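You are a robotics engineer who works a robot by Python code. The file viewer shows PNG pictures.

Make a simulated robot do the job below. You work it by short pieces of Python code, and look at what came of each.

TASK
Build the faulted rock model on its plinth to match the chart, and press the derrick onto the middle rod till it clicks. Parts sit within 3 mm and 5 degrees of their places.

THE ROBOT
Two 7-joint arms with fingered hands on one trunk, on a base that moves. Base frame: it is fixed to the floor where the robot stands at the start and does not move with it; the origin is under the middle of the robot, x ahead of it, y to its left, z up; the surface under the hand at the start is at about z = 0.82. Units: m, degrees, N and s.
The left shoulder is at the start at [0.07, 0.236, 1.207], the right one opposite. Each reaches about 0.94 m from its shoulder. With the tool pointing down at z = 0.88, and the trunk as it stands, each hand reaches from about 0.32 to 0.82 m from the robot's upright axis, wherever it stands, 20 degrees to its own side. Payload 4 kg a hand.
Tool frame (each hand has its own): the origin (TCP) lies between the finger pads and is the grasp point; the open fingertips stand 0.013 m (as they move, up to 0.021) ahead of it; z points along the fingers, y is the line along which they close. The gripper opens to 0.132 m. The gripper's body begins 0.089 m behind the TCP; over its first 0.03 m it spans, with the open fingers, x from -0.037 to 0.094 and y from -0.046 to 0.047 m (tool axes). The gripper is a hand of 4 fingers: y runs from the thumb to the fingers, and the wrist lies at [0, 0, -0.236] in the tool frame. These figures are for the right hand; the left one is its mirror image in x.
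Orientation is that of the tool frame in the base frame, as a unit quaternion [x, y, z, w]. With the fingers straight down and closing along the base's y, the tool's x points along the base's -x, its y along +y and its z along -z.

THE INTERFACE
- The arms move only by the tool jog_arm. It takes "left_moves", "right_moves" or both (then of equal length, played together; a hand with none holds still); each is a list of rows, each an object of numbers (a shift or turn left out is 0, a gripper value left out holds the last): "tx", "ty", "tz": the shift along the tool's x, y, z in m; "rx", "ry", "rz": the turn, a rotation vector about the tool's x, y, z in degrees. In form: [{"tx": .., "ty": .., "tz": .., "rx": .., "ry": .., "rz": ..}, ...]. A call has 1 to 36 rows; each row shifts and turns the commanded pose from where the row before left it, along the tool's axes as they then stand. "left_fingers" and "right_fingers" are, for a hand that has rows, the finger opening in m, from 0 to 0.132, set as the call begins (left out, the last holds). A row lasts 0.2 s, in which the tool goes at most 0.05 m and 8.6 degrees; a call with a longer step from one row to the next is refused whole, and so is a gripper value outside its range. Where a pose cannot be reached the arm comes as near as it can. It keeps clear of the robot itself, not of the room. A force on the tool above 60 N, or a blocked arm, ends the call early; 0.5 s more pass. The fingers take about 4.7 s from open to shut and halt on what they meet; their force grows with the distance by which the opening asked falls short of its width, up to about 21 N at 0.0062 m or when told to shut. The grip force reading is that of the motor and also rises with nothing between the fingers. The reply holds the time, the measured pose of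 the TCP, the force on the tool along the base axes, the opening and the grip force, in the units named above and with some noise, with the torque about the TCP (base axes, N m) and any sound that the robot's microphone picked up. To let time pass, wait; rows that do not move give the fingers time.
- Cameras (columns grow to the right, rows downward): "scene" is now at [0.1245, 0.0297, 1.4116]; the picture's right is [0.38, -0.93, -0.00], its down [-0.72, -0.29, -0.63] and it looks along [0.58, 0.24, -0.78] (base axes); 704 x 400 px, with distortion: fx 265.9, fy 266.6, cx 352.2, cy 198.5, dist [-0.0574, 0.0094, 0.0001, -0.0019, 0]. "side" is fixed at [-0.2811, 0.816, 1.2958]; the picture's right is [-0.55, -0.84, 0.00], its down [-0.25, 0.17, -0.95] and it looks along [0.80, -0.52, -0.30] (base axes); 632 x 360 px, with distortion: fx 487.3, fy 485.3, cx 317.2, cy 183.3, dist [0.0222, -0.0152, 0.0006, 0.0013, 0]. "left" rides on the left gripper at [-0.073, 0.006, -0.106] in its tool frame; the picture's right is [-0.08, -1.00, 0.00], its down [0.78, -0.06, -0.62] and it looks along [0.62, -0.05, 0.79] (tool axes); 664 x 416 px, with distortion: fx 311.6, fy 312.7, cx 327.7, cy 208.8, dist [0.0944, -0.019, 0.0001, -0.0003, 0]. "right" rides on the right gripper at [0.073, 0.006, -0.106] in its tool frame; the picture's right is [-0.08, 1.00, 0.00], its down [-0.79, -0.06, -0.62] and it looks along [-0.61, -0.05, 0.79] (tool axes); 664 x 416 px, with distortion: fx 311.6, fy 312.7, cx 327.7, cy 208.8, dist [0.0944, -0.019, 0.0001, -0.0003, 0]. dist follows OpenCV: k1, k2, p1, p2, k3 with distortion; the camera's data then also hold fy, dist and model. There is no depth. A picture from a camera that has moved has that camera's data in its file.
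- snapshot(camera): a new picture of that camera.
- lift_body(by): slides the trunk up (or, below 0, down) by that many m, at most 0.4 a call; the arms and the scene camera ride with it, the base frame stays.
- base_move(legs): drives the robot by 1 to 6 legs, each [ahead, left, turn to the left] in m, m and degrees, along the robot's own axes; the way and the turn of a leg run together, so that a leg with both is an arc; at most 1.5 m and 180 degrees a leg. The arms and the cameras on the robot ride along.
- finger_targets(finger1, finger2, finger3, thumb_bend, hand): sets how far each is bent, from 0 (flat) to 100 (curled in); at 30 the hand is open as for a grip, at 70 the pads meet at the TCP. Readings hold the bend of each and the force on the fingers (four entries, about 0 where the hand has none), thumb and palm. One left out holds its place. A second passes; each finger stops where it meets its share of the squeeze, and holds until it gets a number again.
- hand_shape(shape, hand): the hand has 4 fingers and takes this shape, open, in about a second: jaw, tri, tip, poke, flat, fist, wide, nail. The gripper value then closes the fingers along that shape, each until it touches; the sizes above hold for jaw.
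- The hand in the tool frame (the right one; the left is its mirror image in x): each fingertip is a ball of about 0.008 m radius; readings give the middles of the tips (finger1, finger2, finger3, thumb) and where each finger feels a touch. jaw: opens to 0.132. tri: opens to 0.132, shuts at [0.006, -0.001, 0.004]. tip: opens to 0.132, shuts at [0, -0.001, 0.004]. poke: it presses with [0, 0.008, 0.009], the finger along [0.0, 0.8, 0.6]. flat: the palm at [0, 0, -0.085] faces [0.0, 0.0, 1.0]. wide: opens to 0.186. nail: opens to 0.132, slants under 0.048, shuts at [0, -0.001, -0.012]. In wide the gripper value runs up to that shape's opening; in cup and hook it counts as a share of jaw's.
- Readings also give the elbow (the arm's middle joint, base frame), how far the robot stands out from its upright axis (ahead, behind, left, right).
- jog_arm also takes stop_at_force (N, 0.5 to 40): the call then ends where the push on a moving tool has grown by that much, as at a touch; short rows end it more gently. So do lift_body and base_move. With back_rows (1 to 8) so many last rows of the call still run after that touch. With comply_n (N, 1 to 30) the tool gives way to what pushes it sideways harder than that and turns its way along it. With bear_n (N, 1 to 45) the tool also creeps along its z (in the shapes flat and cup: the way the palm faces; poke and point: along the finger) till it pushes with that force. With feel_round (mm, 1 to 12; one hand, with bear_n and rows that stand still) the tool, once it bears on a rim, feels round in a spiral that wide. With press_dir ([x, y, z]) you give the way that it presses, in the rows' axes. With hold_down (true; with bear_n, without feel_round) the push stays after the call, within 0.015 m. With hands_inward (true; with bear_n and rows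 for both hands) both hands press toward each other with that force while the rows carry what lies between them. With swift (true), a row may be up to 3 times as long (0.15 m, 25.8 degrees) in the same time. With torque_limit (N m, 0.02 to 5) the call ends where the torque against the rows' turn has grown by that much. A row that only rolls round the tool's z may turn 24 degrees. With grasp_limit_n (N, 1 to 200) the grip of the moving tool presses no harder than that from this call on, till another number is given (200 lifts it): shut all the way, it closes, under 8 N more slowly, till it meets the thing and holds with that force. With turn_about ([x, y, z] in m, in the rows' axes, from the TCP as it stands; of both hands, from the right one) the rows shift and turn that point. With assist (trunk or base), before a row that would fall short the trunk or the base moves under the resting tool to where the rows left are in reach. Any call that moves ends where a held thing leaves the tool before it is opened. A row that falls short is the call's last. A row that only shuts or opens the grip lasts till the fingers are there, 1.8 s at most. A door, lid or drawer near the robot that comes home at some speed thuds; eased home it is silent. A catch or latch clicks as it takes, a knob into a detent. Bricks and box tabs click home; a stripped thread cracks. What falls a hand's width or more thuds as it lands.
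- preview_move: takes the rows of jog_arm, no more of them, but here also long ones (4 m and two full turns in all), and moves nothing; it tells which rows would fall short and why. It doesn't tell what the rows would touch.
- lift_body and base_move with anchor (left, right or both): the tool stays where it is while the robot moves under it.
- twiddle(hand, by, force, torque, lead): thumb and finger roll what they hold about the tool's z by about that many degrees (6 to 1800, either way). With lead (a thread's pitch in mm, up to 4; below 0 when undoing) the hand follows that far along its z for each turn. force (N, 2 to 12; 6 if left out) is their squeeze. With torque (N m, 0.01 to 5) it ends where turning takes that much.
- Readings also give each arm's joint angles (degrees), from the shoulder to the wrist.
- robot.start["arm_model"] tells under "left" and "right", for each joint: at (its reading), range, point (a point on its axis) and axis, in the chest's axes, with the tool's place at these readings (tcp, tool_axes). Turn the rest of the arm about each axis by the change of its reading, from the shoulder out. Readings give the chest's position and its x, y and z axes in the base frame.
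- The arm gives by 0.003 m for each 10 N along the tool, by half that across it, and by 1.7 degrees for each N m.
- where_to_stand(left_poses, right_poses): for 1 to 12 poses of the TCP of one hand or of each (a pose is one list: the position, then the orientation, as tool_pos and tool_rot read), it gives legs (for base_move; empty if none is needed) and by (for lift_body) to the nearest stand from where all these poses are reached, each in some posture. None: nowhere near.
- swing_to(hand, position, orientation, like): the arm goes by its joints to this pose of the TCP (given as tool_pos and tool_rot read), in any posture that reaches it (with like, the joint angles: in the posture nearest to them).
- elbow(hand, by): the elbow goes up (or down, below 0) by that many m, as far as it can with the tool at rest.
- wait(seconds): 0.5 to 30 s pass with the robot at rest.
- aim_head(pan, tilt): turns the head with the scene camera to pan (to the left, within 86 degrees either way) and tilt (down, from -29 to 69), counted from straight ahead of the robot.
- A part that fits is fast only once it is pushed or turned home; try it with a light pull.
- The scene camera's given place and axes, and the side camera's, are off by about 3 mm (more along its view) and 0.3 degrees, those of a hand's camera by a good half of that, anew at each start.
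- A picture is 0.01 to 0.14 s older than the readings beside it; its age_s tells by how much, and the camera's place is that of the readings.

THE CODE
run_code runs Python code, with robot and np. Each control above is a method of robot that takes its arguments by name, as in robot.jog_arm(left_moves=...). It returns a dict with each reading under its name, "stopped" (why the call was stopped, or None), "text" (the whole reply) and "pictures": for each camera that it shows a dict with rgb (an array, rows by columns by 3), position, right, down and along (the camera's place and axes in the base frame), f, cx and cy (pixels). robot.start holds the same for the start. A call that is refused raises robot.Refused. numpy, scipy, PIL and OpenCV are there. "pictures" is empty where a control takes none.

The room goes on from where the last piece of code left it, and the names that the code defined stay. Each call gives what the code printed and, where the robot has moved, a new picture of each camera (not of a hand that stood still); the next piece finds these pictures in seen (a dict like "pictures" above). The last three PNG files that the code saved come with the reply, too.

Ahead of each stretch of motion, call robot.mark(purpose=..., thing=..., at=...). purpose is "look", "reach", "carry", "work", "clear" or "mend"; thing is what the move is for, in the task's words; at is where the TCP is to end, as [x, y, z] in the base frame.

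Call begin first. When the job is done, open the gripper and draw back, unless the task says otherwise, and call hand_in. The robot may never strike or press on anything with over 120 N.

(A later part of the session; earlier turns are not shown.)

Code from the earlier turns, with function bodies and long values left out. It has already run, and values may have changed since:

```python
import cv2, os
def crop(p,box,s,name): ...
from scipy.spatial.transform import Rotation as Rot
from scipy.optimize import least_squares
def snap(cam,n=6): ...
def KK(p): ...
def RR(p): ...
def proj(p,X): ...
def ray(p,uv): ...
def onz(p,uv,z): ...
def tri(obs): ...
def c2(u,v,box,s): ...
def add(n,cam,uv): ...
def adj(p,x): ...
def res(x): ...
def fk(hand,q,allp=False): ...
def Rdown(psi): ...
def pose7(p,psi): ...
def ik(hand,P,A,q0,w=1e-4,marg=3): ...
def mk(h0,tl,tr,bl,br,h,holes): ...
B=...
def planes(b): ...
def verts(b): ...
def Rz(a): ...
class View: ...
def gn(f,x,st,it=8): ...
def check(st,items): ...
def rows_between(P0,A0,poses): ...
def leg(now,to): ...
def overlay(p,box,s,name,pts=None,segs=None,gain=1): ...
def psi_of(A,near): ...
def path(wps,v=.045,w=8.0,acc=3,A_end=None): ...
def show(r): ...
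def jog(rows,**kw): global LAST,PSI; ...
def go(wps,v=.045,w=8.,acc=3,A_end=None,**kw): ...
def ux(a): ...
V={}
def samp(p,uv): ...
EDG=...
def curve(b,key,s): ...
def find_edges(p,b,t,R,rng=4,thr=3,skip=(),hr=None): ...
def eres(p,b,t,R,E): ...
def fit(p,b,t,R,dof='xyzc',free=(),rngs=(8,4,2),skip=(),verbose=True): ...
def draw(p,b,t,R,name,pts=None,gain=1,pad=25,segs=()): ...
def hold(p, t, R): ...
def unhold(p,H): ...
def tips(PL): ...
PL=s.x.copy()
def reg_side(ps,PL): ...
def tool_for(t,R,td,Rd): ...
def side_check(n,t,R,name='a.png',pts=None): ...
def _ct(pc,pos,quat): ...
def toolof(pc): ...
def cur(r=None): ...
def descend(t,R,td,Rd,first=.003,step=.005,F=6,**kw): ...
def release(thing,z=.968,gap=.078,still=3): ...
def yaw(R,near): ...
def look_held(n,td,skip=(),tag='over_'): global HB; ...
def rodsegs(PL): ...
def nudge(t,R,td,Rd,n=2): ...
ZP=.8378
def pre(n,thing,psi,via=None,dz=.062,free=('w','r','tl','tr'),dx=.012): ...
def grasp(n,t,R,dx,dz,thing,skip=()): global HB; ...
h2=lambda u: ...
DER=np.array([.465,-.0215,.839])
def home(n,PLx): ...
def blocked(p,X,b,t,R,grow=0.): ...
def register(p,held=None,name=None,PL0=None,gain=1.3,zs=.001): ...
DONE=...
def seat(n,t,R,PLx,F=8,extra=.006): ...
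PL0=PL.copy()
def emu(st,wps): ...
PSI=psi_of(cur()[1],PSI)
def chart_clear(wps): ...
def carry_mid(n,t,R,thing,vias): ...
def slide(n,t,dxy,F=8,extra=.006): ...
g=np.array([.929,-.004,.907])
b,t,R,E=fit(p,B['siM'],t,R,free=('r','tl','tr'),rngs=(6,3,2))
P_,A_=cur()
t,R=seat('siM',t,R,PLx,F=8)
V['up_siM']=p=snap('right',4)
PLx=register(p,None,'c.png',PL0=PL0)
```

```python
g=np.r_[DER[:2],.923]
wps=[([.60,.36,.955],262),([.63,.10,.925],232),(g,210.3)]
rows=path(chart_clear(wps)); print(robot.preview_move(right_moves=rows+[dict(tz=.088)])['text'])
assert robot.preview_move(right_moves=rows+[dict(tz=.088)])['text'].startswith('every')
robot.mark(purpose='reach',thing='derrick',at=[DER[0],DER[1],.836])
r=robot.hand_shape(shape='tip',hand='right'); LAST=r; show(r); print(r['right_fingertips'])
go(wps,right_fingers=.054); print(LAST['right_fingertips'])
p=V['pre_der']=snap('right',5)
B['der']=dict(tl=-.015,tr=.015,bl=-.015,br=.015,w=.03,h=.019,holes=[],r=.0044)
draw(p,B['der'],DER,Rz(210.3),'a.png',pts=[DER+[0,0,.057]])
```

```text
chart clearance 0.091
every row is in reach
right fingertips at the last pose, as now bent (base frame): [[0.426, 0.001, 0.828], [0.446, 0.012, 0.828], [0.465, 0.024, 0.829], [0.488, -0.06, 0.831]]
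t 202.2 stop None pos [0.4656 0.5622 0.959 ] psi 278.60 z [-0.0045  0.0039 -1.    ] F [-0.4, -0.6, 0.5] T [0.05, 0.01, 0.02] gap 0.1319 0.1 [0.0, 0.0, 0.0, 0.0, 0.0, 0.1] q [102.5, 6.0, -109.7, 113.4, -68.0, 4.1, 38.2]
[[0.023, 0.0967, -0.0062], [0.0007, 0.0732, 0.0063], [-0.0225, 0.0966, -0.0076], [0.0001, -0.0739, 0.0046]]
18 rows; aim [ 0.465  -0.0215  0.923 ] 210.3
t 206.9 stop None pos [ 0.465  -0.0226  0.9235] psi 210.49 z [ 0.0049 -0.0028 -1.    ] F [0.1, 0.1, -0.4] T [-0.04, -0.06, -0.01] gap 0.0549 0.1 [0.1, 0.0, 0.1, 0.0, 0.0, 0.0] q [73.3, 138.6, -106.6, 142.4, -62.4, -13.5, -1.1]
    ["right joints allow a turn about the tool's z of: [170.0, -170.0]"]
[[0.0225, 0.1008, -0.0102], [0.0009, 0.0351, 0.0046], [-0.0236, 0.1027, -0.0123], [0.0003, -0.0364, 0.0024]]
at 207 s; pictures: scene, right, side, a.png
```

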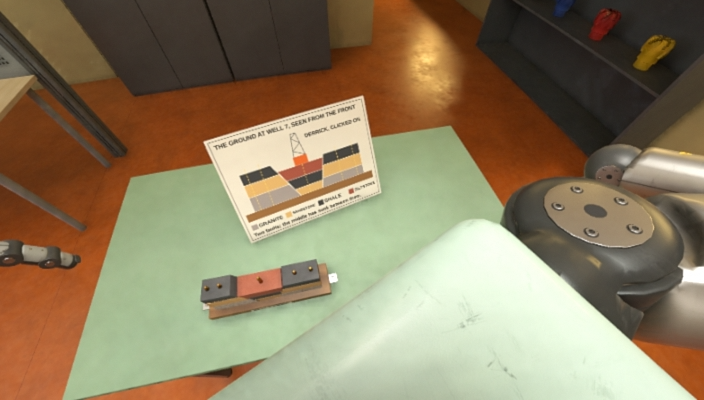

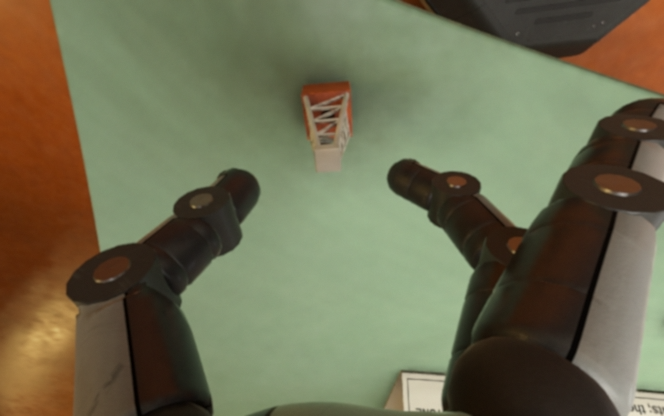

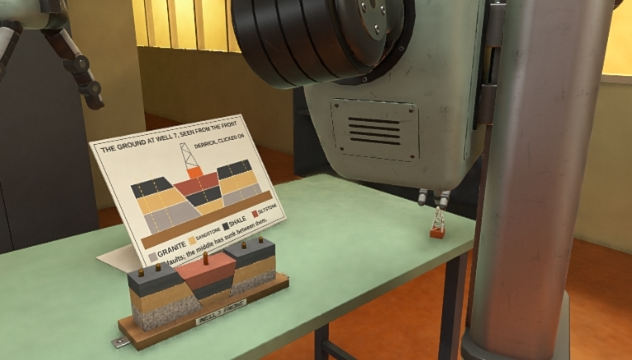

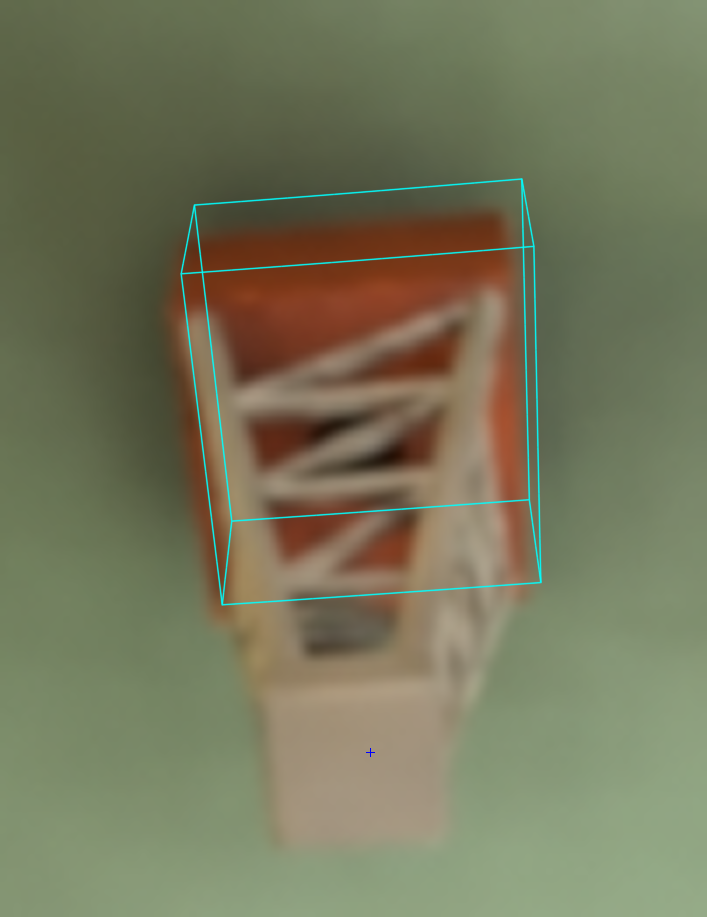

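```python
t0=DER+Rz(210.3)@[-.0025,.001,0]
b,t,R,E=fit(p,B['der'],t0,Rz(210.3),dof='xyc',free=('w',),rngs=(2.5,2),skip=(1,3))
B['cap']=dict(tl=-.006,tr=.006,bl=-.006,br=.006,w=.012,h=.004,holes=[],r=0)
b2,t2,R2,E=fit(p,B['cap'],t0+[0,0,.056],Rz(210.3),dof='xyc',free=('w',),rngs=(3,2),skip=(5,9,10))
print((t2-t)@R)
v=verts(b2)@R2.T+t2
draw(p,b,t,R,'a.png',pts=[t2,t],segs=[(v[e[0]],v[e[1]]) for e in EDG[:4]],gain=1.3)
```

```text
fit [ 0.468  -0.0213  0.839 ] ypr [-148.94    0.      0.  ] {'w': np.float64(30.12)} med 0.1 n 41 in 1.0
 fit [ 0.47   -0.0276  0.895 ] ypr [-154.52    0.      0.  ] {'w': np.float64(-0.8)} med 0.01 n 9 in 0.89
[0.0015 0.0065 0.056 ]
at 207 s; pictures: a.png
```

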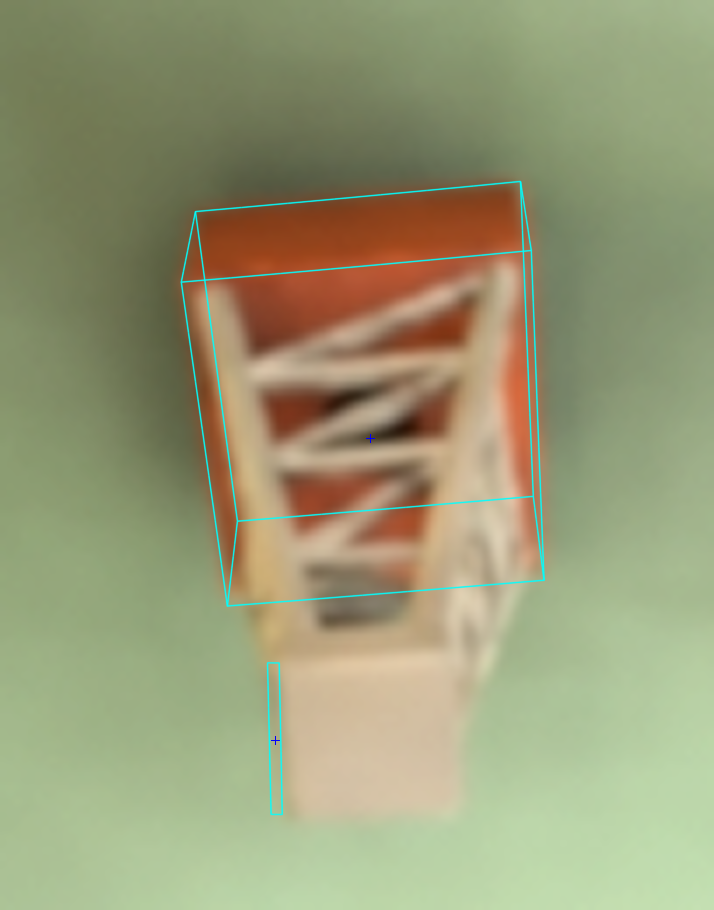

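```python
g=np.array([.4677,-.0215,.839])
go([(g+[0,0,.06],210.7),(g,210.7)],v=.02,acc=2)
p=V['at_der']=snap('right',4)
b,t,R,E=fit(p,B['der'],t,Rz(210.7),dof='xyzc',rngs=(5,3,2),skip=(1,3))
P_,A_=cur(); print(P_,A_.T@(t-P_))
draw(p,b,t,R,'a.png',pts=[t,t+[0,0,.056]],gain=1.3)
crop(snap('side',6),(400,170,480,250),12,'b.png')
```

```text
6 rows; aim [ 0.4677 -0.0215  0.839 ] 210.7
t 208.5 stop None pos [ 0.4683 -0.0217  0.8378] psi 210.96 z [ 0.0025 -0.0014 -1.    ] F [0.8, 0.2, 1.0] T [-0.01, 0.01, 0.01] gap 0.0549 0.1 [0.0, 0.1, 0.0, 0.1, 0.0, 0.0] q [81.1, 129.8, -127.5, 132.0, -50.6, -23.3, -8.3]
    ["right joints allow a turn about the tool's z of: [180.0, -170.0]"]
 fit [ 0.4698 -0.0203  0.8345] ypr [-149.35    0.      0.  ] {} med 0.12 n 59 in 0.9
[ 0.4692 -0.0224  0.8373] [-0.0016  0.0015  0.0029]
at 209 s; pictures: scene, right, side, a.png, b.png
```

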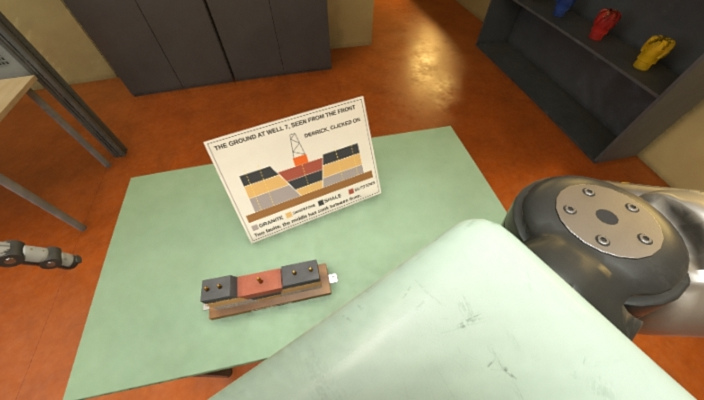

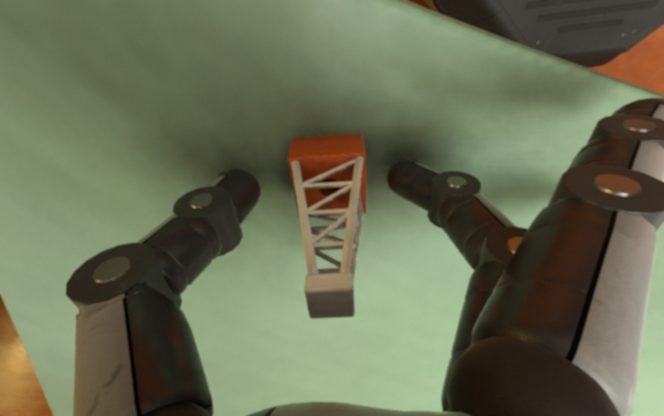

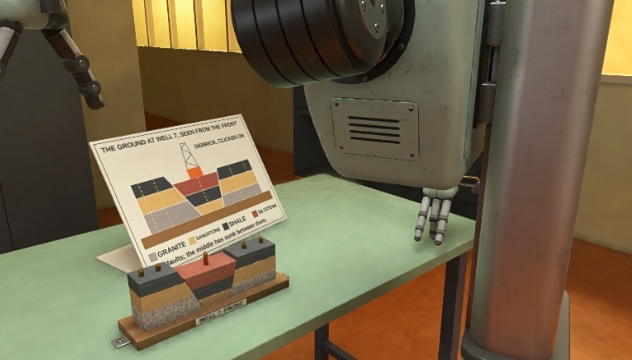

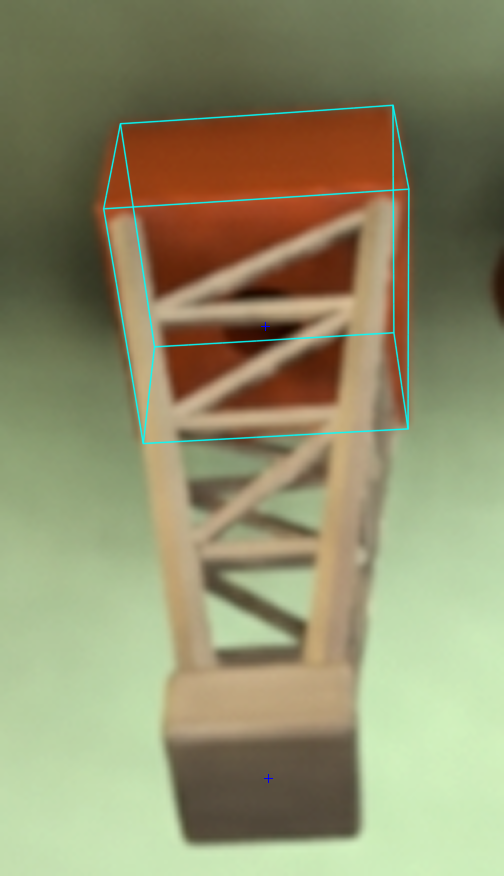

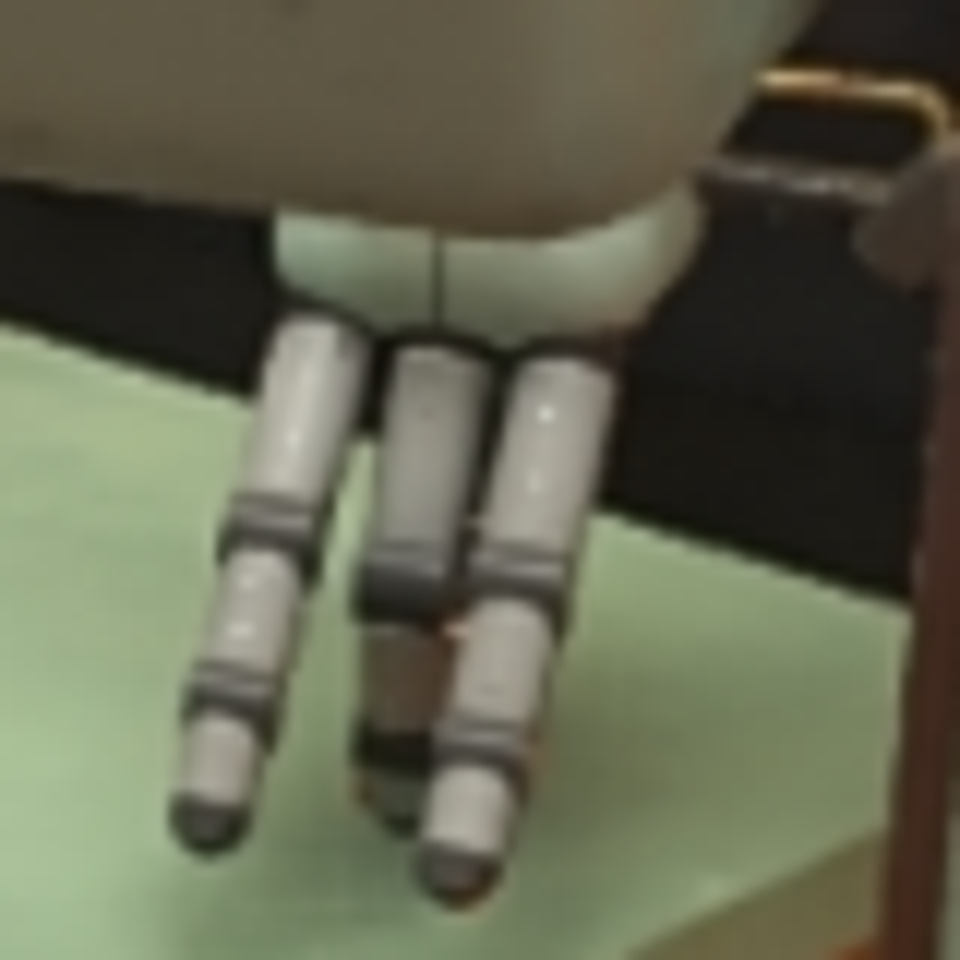

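```python
overlay(V['at_der'],(275,120,385,330),6,'a.png',gain=1.4)
overlay(V['pre_der'],(290,70,370,180),11,'b.png',gain=1.4)
overlay(V['pre_saR'],(130,100,245,215),10,'c.png',gain=1.1)
```

```text
at 209 s; pictures: a.png, b.png, c.png
```

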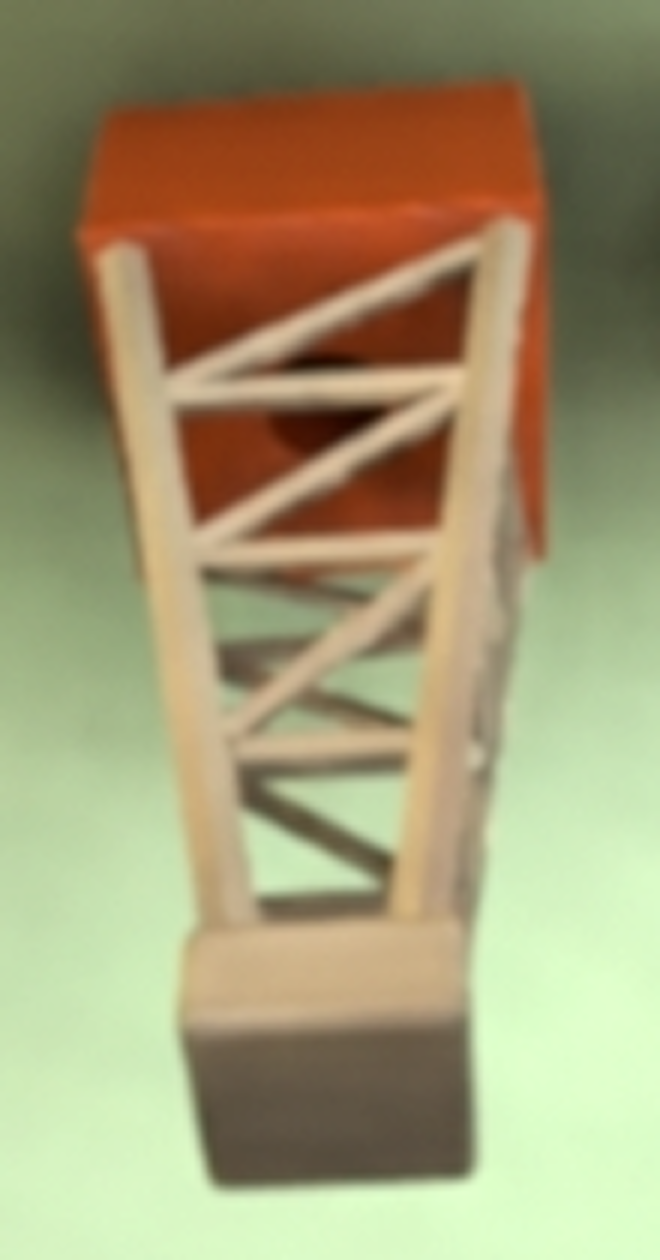

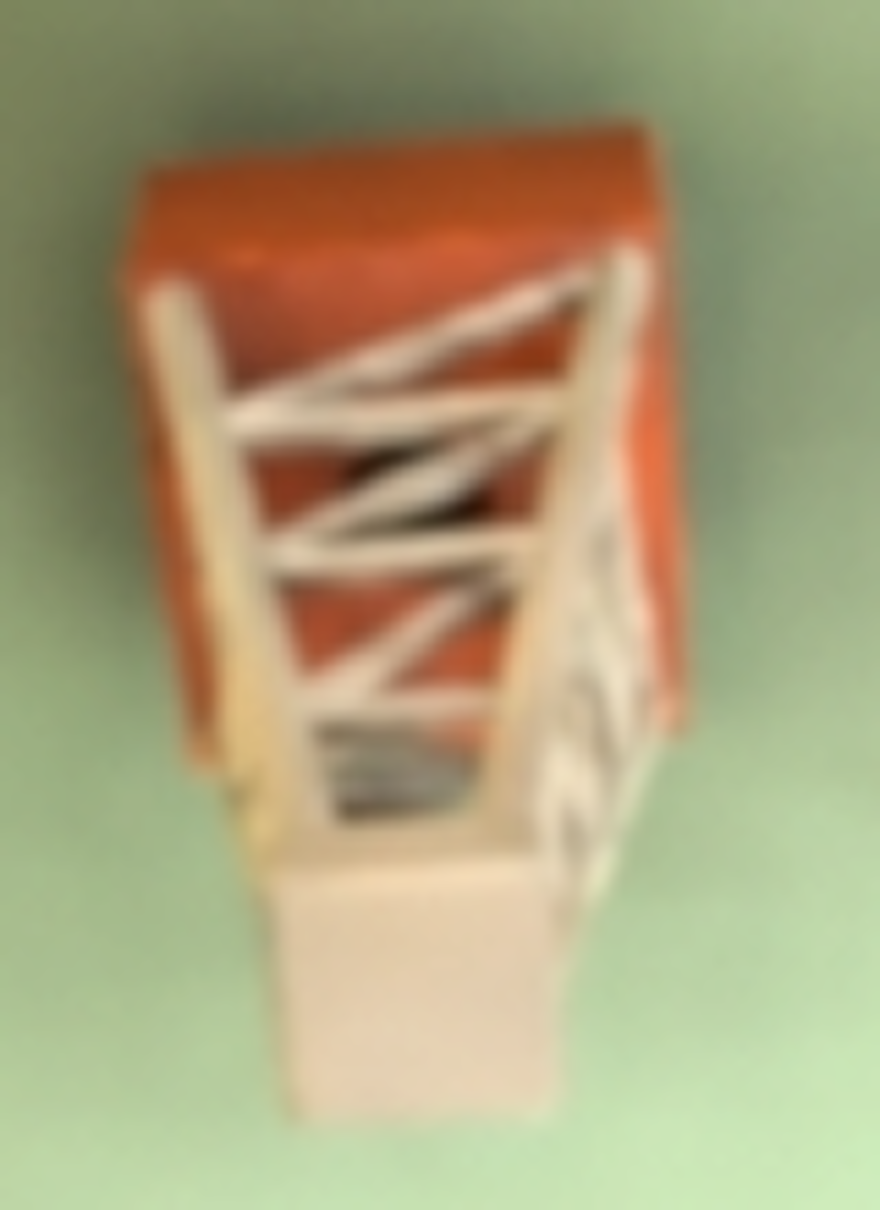

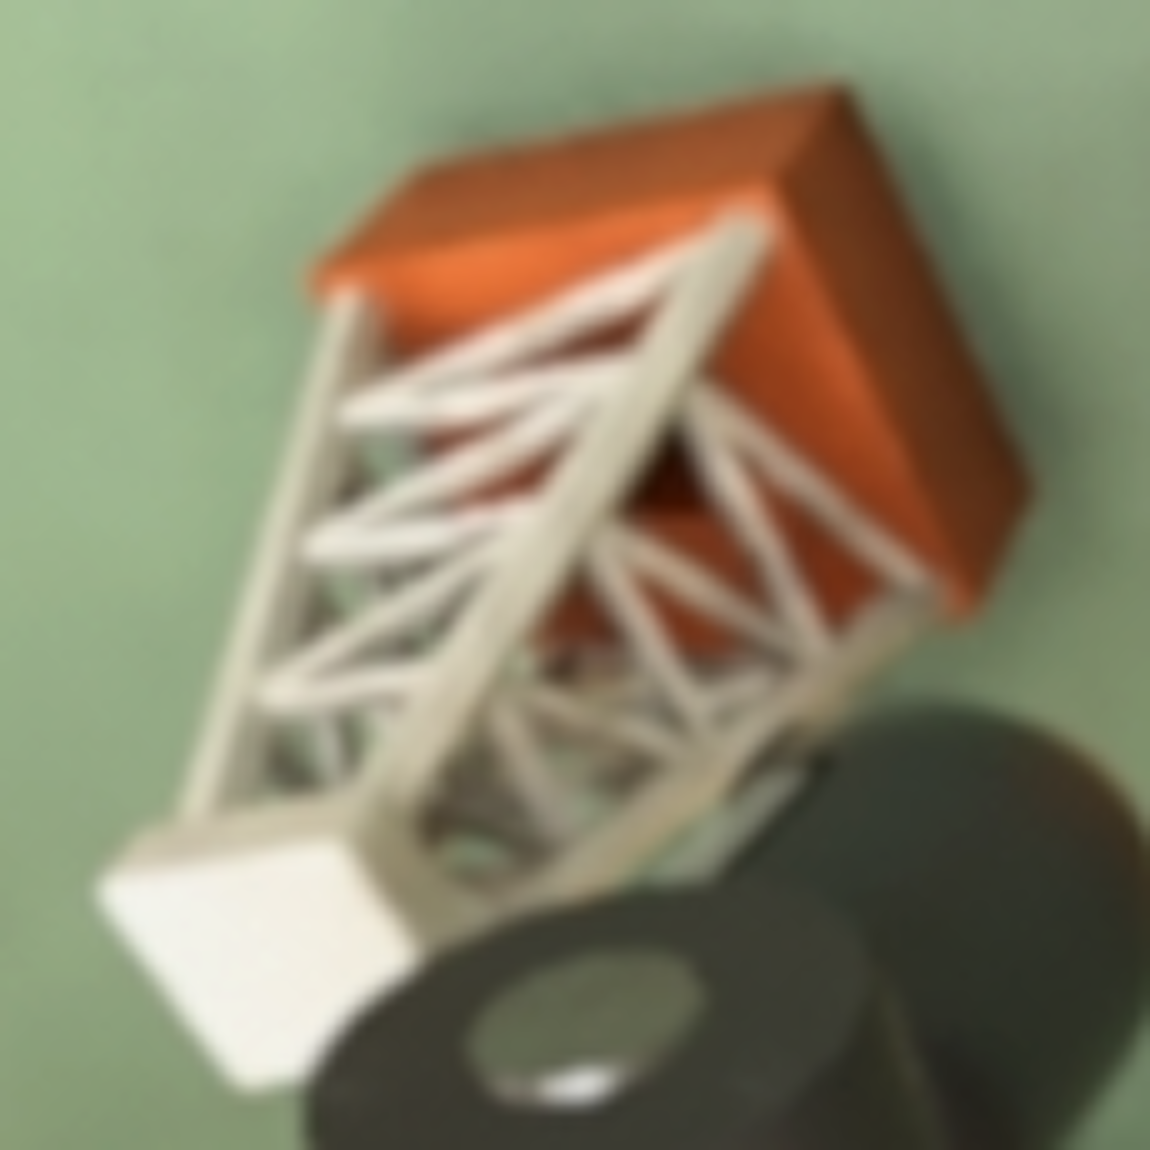

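```python
# derrick frame: origin top of the foot; x toward the hand camera; +y is the thumb's side
def dpts(m):
    a,h,c,H=m
    return {'bT':[a,a,-h],'bF':[a,-a,-h],'tT':[a,a,0],'tF':[a,-a,0],'fT':[-a,a,0],'fF':[-a,-a,0],'bfF':[-a,-a,-h],'bfT':[-a,a,-h],
            'cT':[c,c,H],'cF':[c,-c,H],'cfT':[-c,c,H],'cfF':[-c,-c,H]}
DO={'at_der':{k_:c2(*u,(275,120),6) for k_,u in dict(bT=(104,110),bF=(524,81),tT=(77,235),tF=(549,205),fT=(137,580),fF=(548,561),cT=(179,1026),cF=(470,1014),cfT=(212,1191),cfF=(479,1181)).items()},
 'pre_der':{k_:c2(*u,(290,70),11) for k_,u in dict(bT=(139,166),bF=(650,122),tT=(120,272),tF=(668,230),fT=(188,775),fF=(695,738),cT=(265,898),cF=(552,879),cfT=(291,1130),cfF=(565,1114)).items()},
 'pre_saR':{k_:c2(*u,(130,100),10) for k_,u in dict(bF=(416,165),bfF=(847,77),bfT=(1036,493),tF=(303,279),fF=(771,181),fT=(976,619),cF=(90,884),cfF=(338,838),cT=(237,1097)).items()}}
def f(x):
    D=dpts([.015,x[0],x[1],x[2]]); r=[]
    for i,(k_,o) in enumerate(DO.items()):
        r+=[(proj(V[k_],np.array([D[n] for n in o])@Rz(x[3]).T+x[4+3*i:7+3*i])-np.array(list(o.values()))).ravel()]
    return np.concatenate(r)
s=least_squares(f,np.r_[.018,.006,.057,210.5,np.tile([.468,-.021,.838],3)],x_scale=np.r_[[.001]*3,.1,[.001]*9]); print(s.x,np.abs(s.fun).max(),s.fun.std())
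DM=[.015,*s.x[:3]]; t=s.x[4:7]; R=Rz(s.x[3]); B['der']['h']=DM[1]
print(P_,A_.T@(t-P_))
print('tips px',proj(V['at_der'],np.array(LAST['right_fingertips'])@A_.T+P_))
```

```text
[  0.0176   0.0063   0.0562 210.8207   0.4688  -0.021    0.836    0.468   -0.0212   0.838    0.4649  -0.0214   0.8376] 1.354540997573821 0.4792898077484358
[ 0.4692 -0.0224  0.8373] [-0.0004  0.0014  0.0013]
tips px [[649.5537 124.5963]
 [410.4191 175.376 ]
 [591.9639 239.0385]
 [239.8713 190.4624]]
at 209 s; pictures: none, as the robot has not moved
```

```python
jog([dict(tx=-.0004,ty=.0015,tz=.0025),dict(tz=.002)]+[{}]*5,right_fingers=.018)
print(LAST.get('right_touch'),LAST['right_fingertips'],LAST.get('right_mean force'))
p=V['held_der']=snap('right',4); overlay(p,(275,120,385,350),6,'a.png',gain=1.4)
```

```text
t 210.4 stop None pos [ 0.4685 -0.0196  0.8345] psi 210.96 z [ 0.0025 -0.0014 -1.    ] F [-0.4, 0.6, -0.6] T [-0.05, 0.03, -0.01] gap 0.0276 21.4 [0.0, 18.7, 0.0, 0.0, 18.7, 0.0] q [81.4, 129.4, -128.6, 131.8, -49.7, -23.8, -8.5]
    ["right joints allow a turn about the tool's z of: [180.0, -170.0]"]
[None, [-0.0006, 0.0139, 0.0033], None, [-0.0004, -0.0164, 0.0029]] [[0.0228, 0.0815, 0.001], [-0.0001, 0.0197, 0.0044], [-0.0235, 0.0833, 0.0006], [-0.0002, -0.0216, 0.0024]] [0.24, -0.03, 0.06]
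at 210 s; pictures: scene, right, side, a.png
```

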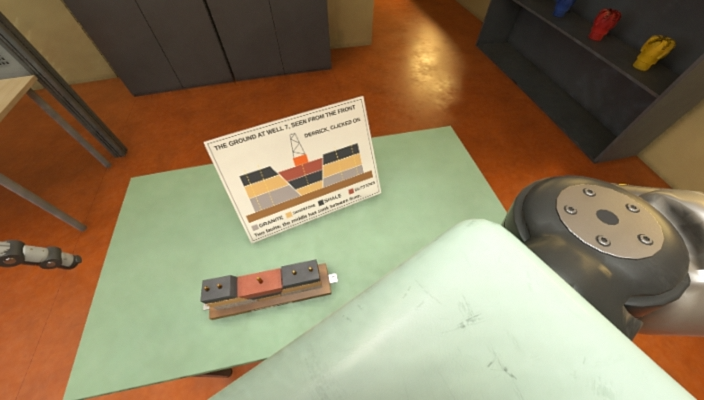

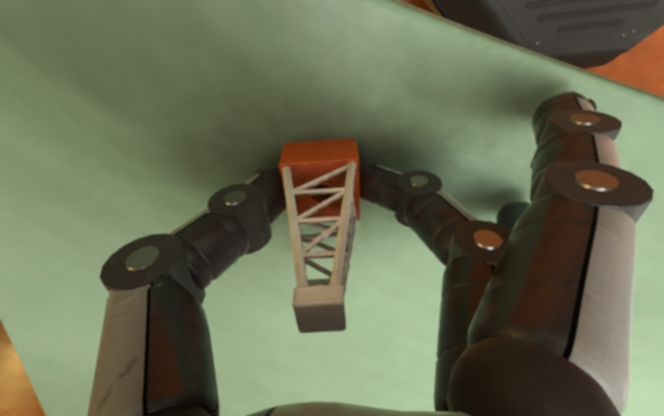

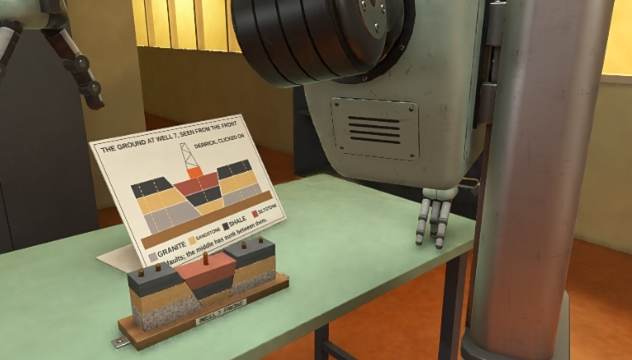

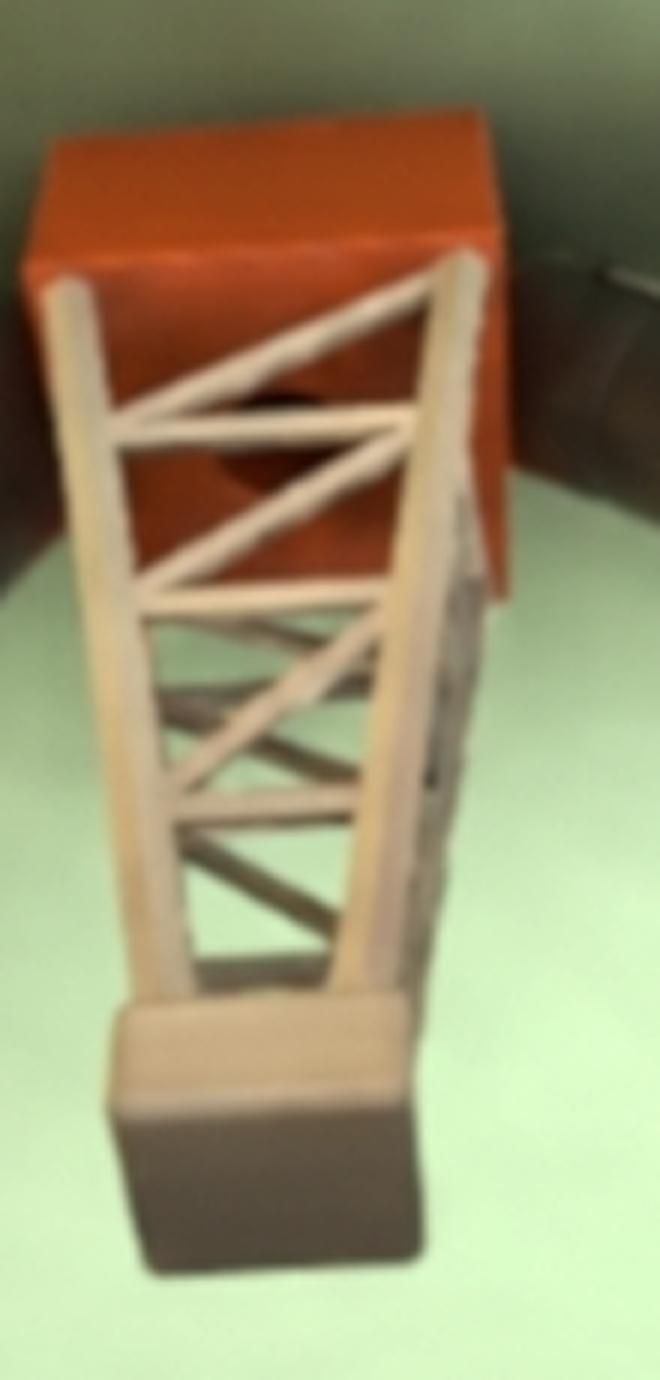

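```python
def dfit(p,o,t,R):
    D=dpts(DM); X=np.array([D[n] for n in o]); U=np.array(list(o.values()))
    s=least_squares(lambda x:(proj(p,X@(R@Rot.from_rotvec(x[3:]).as_matrix()).T+x[:3])-U).ravel(),np.r_[t,0,0,0],x_scale=[.001]*3+[.01]*3)
    t,R=s.x[:3],R@Rot.from_rotvec(s.x[3:]).as_matrix(); P_,A_=toolof(p)
    print(' derrick',t,Rot.from_matrix(R).as_euler('ZYX',degrees=True).round(2),'in tool',A_.T@(t-P_),'rms',s.fun.std().round(2)); return t,R
o={k_:c2(*u,(275,120),6) for k_,u in dict(bT=(51,137),bF=(483,107),tT=(21,267),tF=(506,238),fF=(511,602),cT=(104,1116),cF=(414,1100),cfT=(148,1280),cfF=(428,1264)).items()}
t,R=dfit(p,o,t,R); HB=hold(p,t,R); DREF=(p,o)
def dtrack(p,t,R):
    p0,o0=DREF; g0=cv2.cvtColor(p0['rgb'],cv2.COLOR_RGB2GRAY); g1=cv2.cvtColor(p['rgb'],cv2.COLOR_RGB2GRAY)
    u,st_,_=cv2.calcOpticalFlowPyrLK(g0,g1,np.float32(list(o0.values())).reshape(-1,1,2),None,winSize=(9,9),maxLevel=1)
    print((u.reshape(-1,2)-np.array(list(o0.values()))).round(1).tolist())
    return dfit(p,dict(zip(o0,u.reshape(-1,2).astype(float))),t,R)
td=tips(PL)[2]+[0,0,DM[1]+.012]
Pd,Ad=tool_for(t,Rz(yaw(R,PSI)),td,Rz(278.5)); P_,A_=cur()
robot.mark(purpose='carry',thing='derrick',at=[Pd[0],Pd[1],.921])
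go(chart_clear([(P_+[.01,0,.05],PSI),([.65,.10,.91],228),([.55,.38,.975],262),(Pd+[.008,-.022,.018],276),(Pd,psi_of(Ad,278))]),A_end=Ad)
p=V['over_der']=snap('right',4); t,R=unhold(p,HB); print('err',(t-td)@Rz(PL[3]))
dtrack(p,t,R)
B['dhull']=dict(tl=-.0065,tr=.0065,bl=-.019,br=.019,w=.03,h=.074,holes=[],r=0)
PLx=register(p,(B['dhull'],t+R@[0,0,DM[3]],R),'b.png',PL0=PL0); print('err',(t-tips(PLx)[2])@Rz(PL[3])); q=side_check('der',t,R,pts=tips(PL)[2:3])
overlay(p,(275,120,385,350),6,'c.png',gain=1.3,pts=np.array(list(dpts(DM).values()))@R.T+t)
```

```text
derrick [ 0.4687 -0.0218  0.8381] [-149.15    0.07    0.55] in tool [-0.0002 -0.0017 -0.0031] rms 0.51
chart clearance 0.107
19 rows; aim [0.4654 0.5595 0.955 ] 278.52
t 215.3 stop None pos [0.4688 0.5605 0.9537] psi 278.60 z [ 0.0028  0.0002 -1.    ] F [-0.4, -0.7, 0.6] T [0.0, 0.01, -0.03] gap 0.0276 21.2 [0.0, 18.7, 0.0, 0.0, 18.7, 0.0] q [102.8, 5.7, -110.8, 113.0, -67.4, 4.0, 38.0]
    ["right joints allow a turn about the tool's z of: [130.0, -220.0]"]
err [ 0.0004  0.004  -0.0012]
[[-43.9, 73.8], [-10.9, 285.1], [-214.5, 61.7], [1.5, 4.8], [-8.9, 85.1], [1.6, 1.3], [34.8, 105.7], [0.8, -0.3], [0.8, -0.4]]
 derrick [0.4889 0.581  0.9905] [-92.07  45.76  18.39] in tool [-0.0181 -0.0225 -0.0367] rms 70.37
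 reg shift [0.0023 0.0007 0.0087] yaw 278.64 n 106 med 0.34 [('shL', [0, 9]), ('shR', [0, 3, 11]), ('siM', [0, 1, 2])]
err [-0.0019  0.0033  0.0198]
at 215 s; pictures: scene, right, side, b.png, a.png, c.png
```

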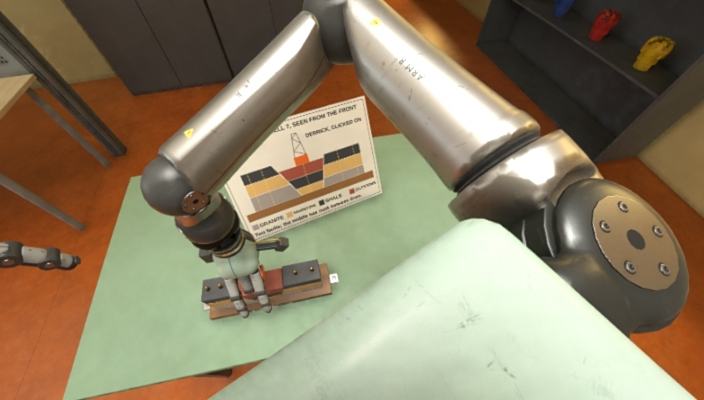

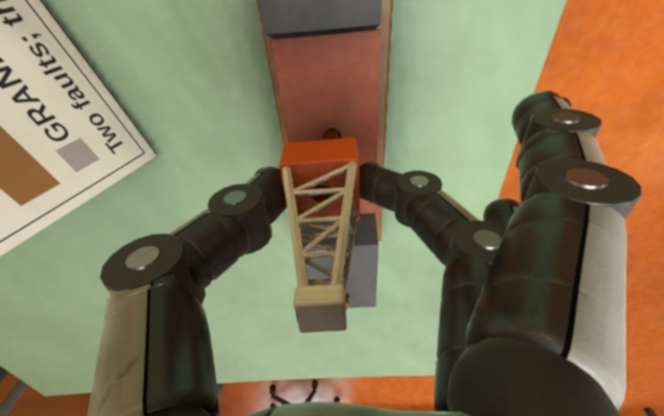

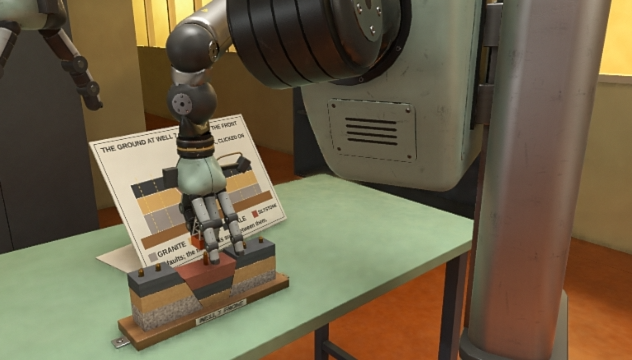

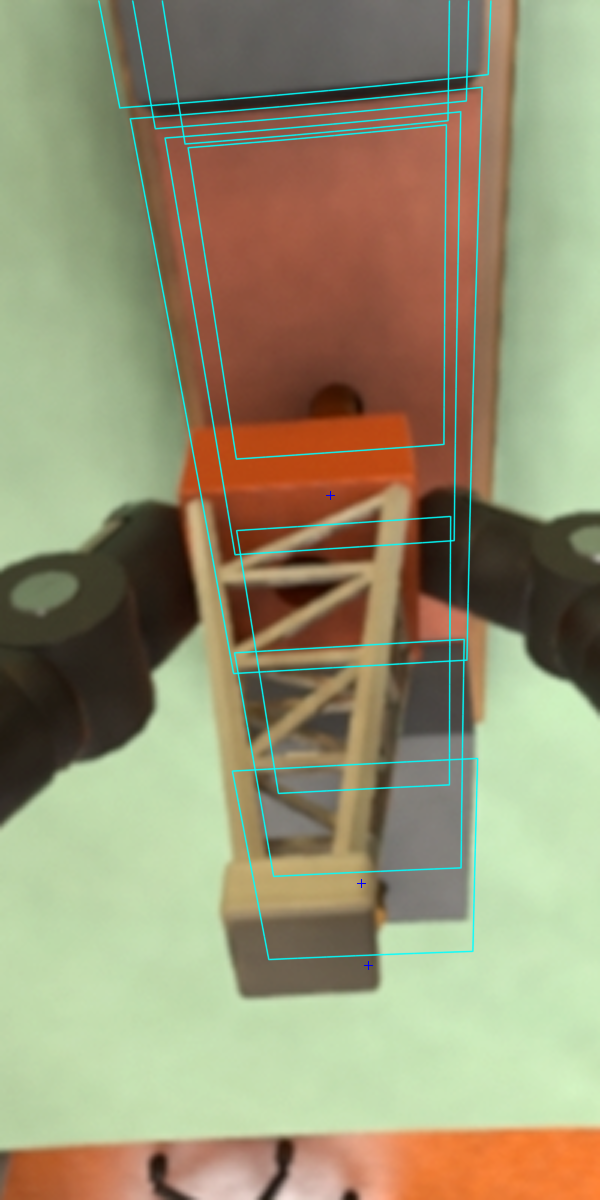

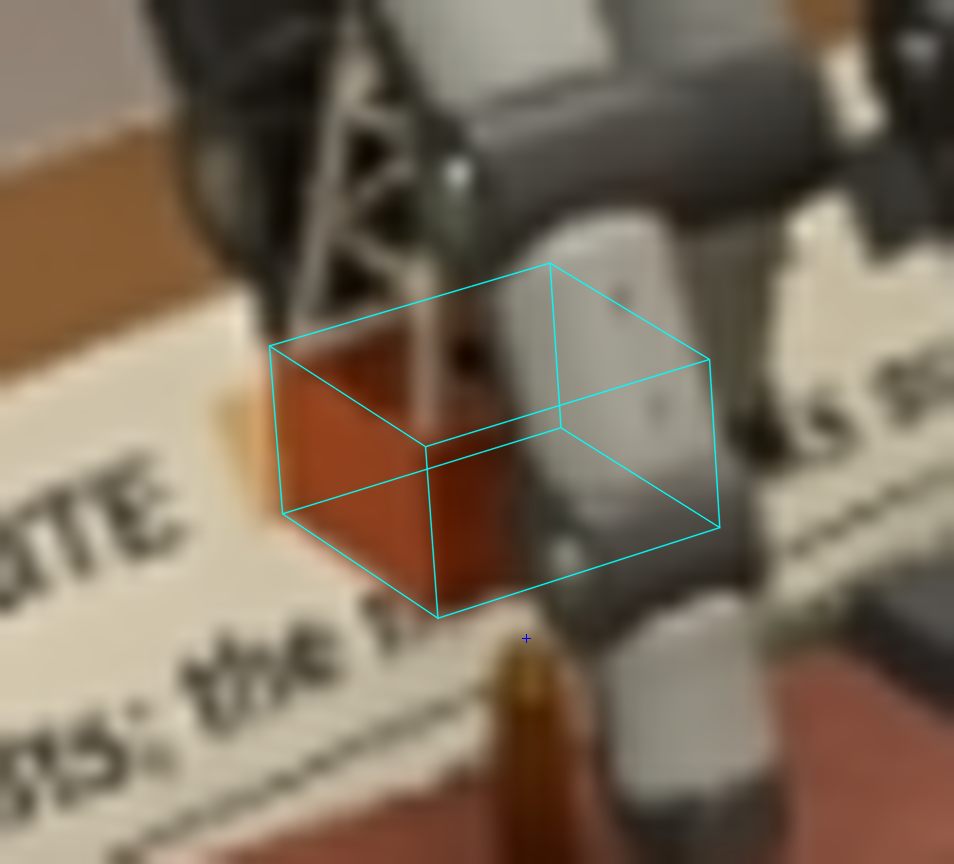

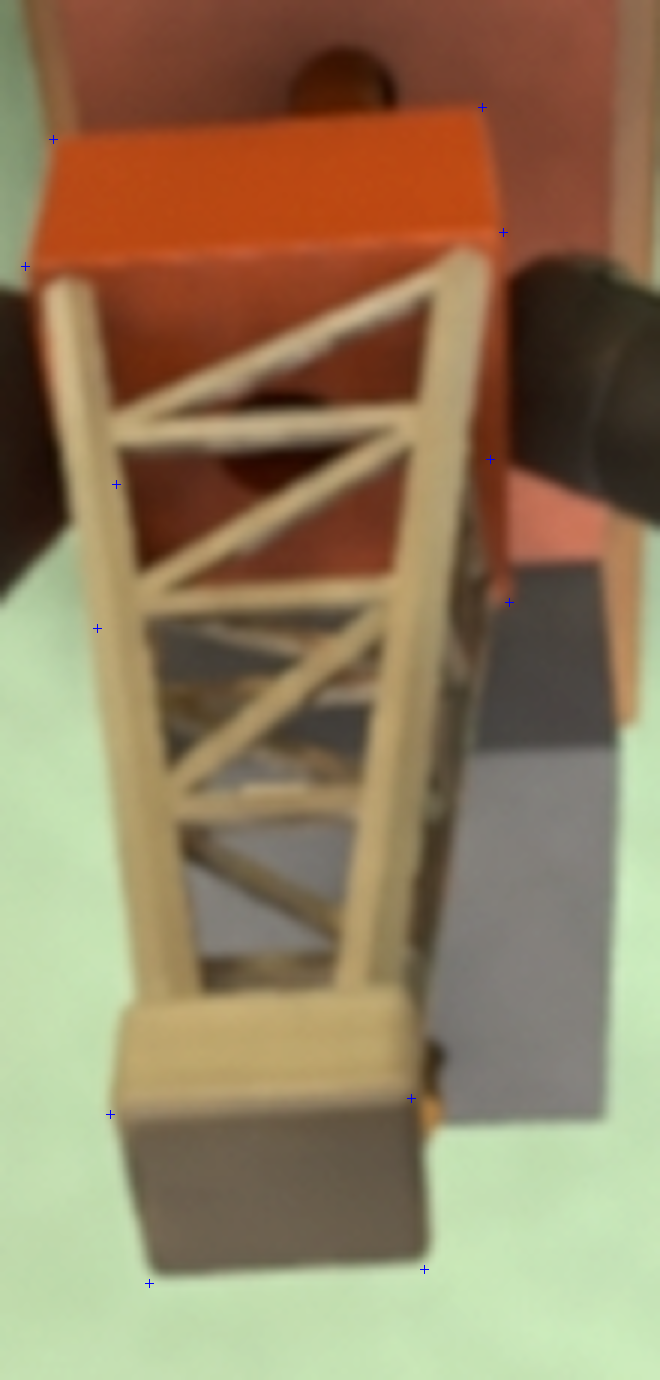

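```python
def rodM(p):
    b_,ts,Rs,E=fit(p,B['siM'],*home('siM',PL),dof='xyc',rngs=(3,2),skip=(('h',0),)); return ts
f_=onz(p,c2(342,45,(275,120),6),ZP+.067)[0]-ux(PL[3])*.0042; print('rod foot',(f_-PL[:3])@Rz(PL[3]))
ts=rodM(p); print('siltstone',(ts-PL[:3])@Rz(PL[3]))
p0=V['up_siM']; ts0=rodM(p0); tip0=onz(p0,c2(311,458,(220,0),3),tips(PL)[2,2])[0]; print('tip - siltstone',(tip0-ts0)@Rz(PL[3]))
tipx=ts+tip0-ts0; print('tip',(tipx-PL[:3])@Rz(PL[3]),Rot.from_matrix(R).as_euler('ZYX',degrees=True))
assert np.linalg.norm((tipx-PL[:3])[:2])<.002
td=tipx+[0,0,DM[1]+.004]
nudge(t,R,td,Rz(278.5))
p=V['over_der2']=snap('right',4); t,R=unhold(p,HB); tipx=rodM(p)+tip0-ts0
print('err',(t-tipx)@Rz(PL[3]),Rot.from_matrix(R).as_euler('ZYX',degrees=True))
q=side_check('der',t,R,pts=[tipx])
overlay(p,(255,20,395,240),6,'c.png',gain=1.3,pts=np.r_[np.array(list(dpts(DM).values()))@R.T+t,[np.r_[tipx[:2],ZP+.067]]])
```

```text
rod foot [ 0.0016 -0.0006  0.0679]
 fit [0.4668 0.5592 0.9049] ypr [-81.52   0.     0.  ] {} med 0.17 n 92 in 0.8
siltstone [ 0.0007 -0.0004  0.068 ]
 fit [0.4663 0.5603 0.9049] ypr [-81.48   0.     0.  ] {} med 0.15 n 92 in 0.83
tip - siltstone [-0.0007  0.0004  0.0235]
tip [-0.     -0.      0.0915] [-81.4428  -0.0529   0.5835]
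t 216.1 stop None pos [0.4646 0.5609 0.9456] psi 278.60 z [-0.0041 -0.0017 -1.    ] F [-0.5, -0.9, 0.3] T [-0.03, -0.02, 0.01] gap 0.0276 21.3 [0.0, 18.7, 0.1, 0.0, 18.8, 0.0] q [101.8, 5.3, -111.2, 112.7, -66.9, 3.4, 38.0]
    ["right joints allow a turn about the tool's z of: [130.0, -220.0]"]
 fit [0.4669 0.5599 0.9049] ypr [-81.26   0.     0.  ] {} med 0.11 n 80 in 0.76
err [-0.0005 -0.0014  0.0206] [-81.4317  -0.0884   0.1578]
at 216 s; pictures: scene, right, side, a.png, c.png
```

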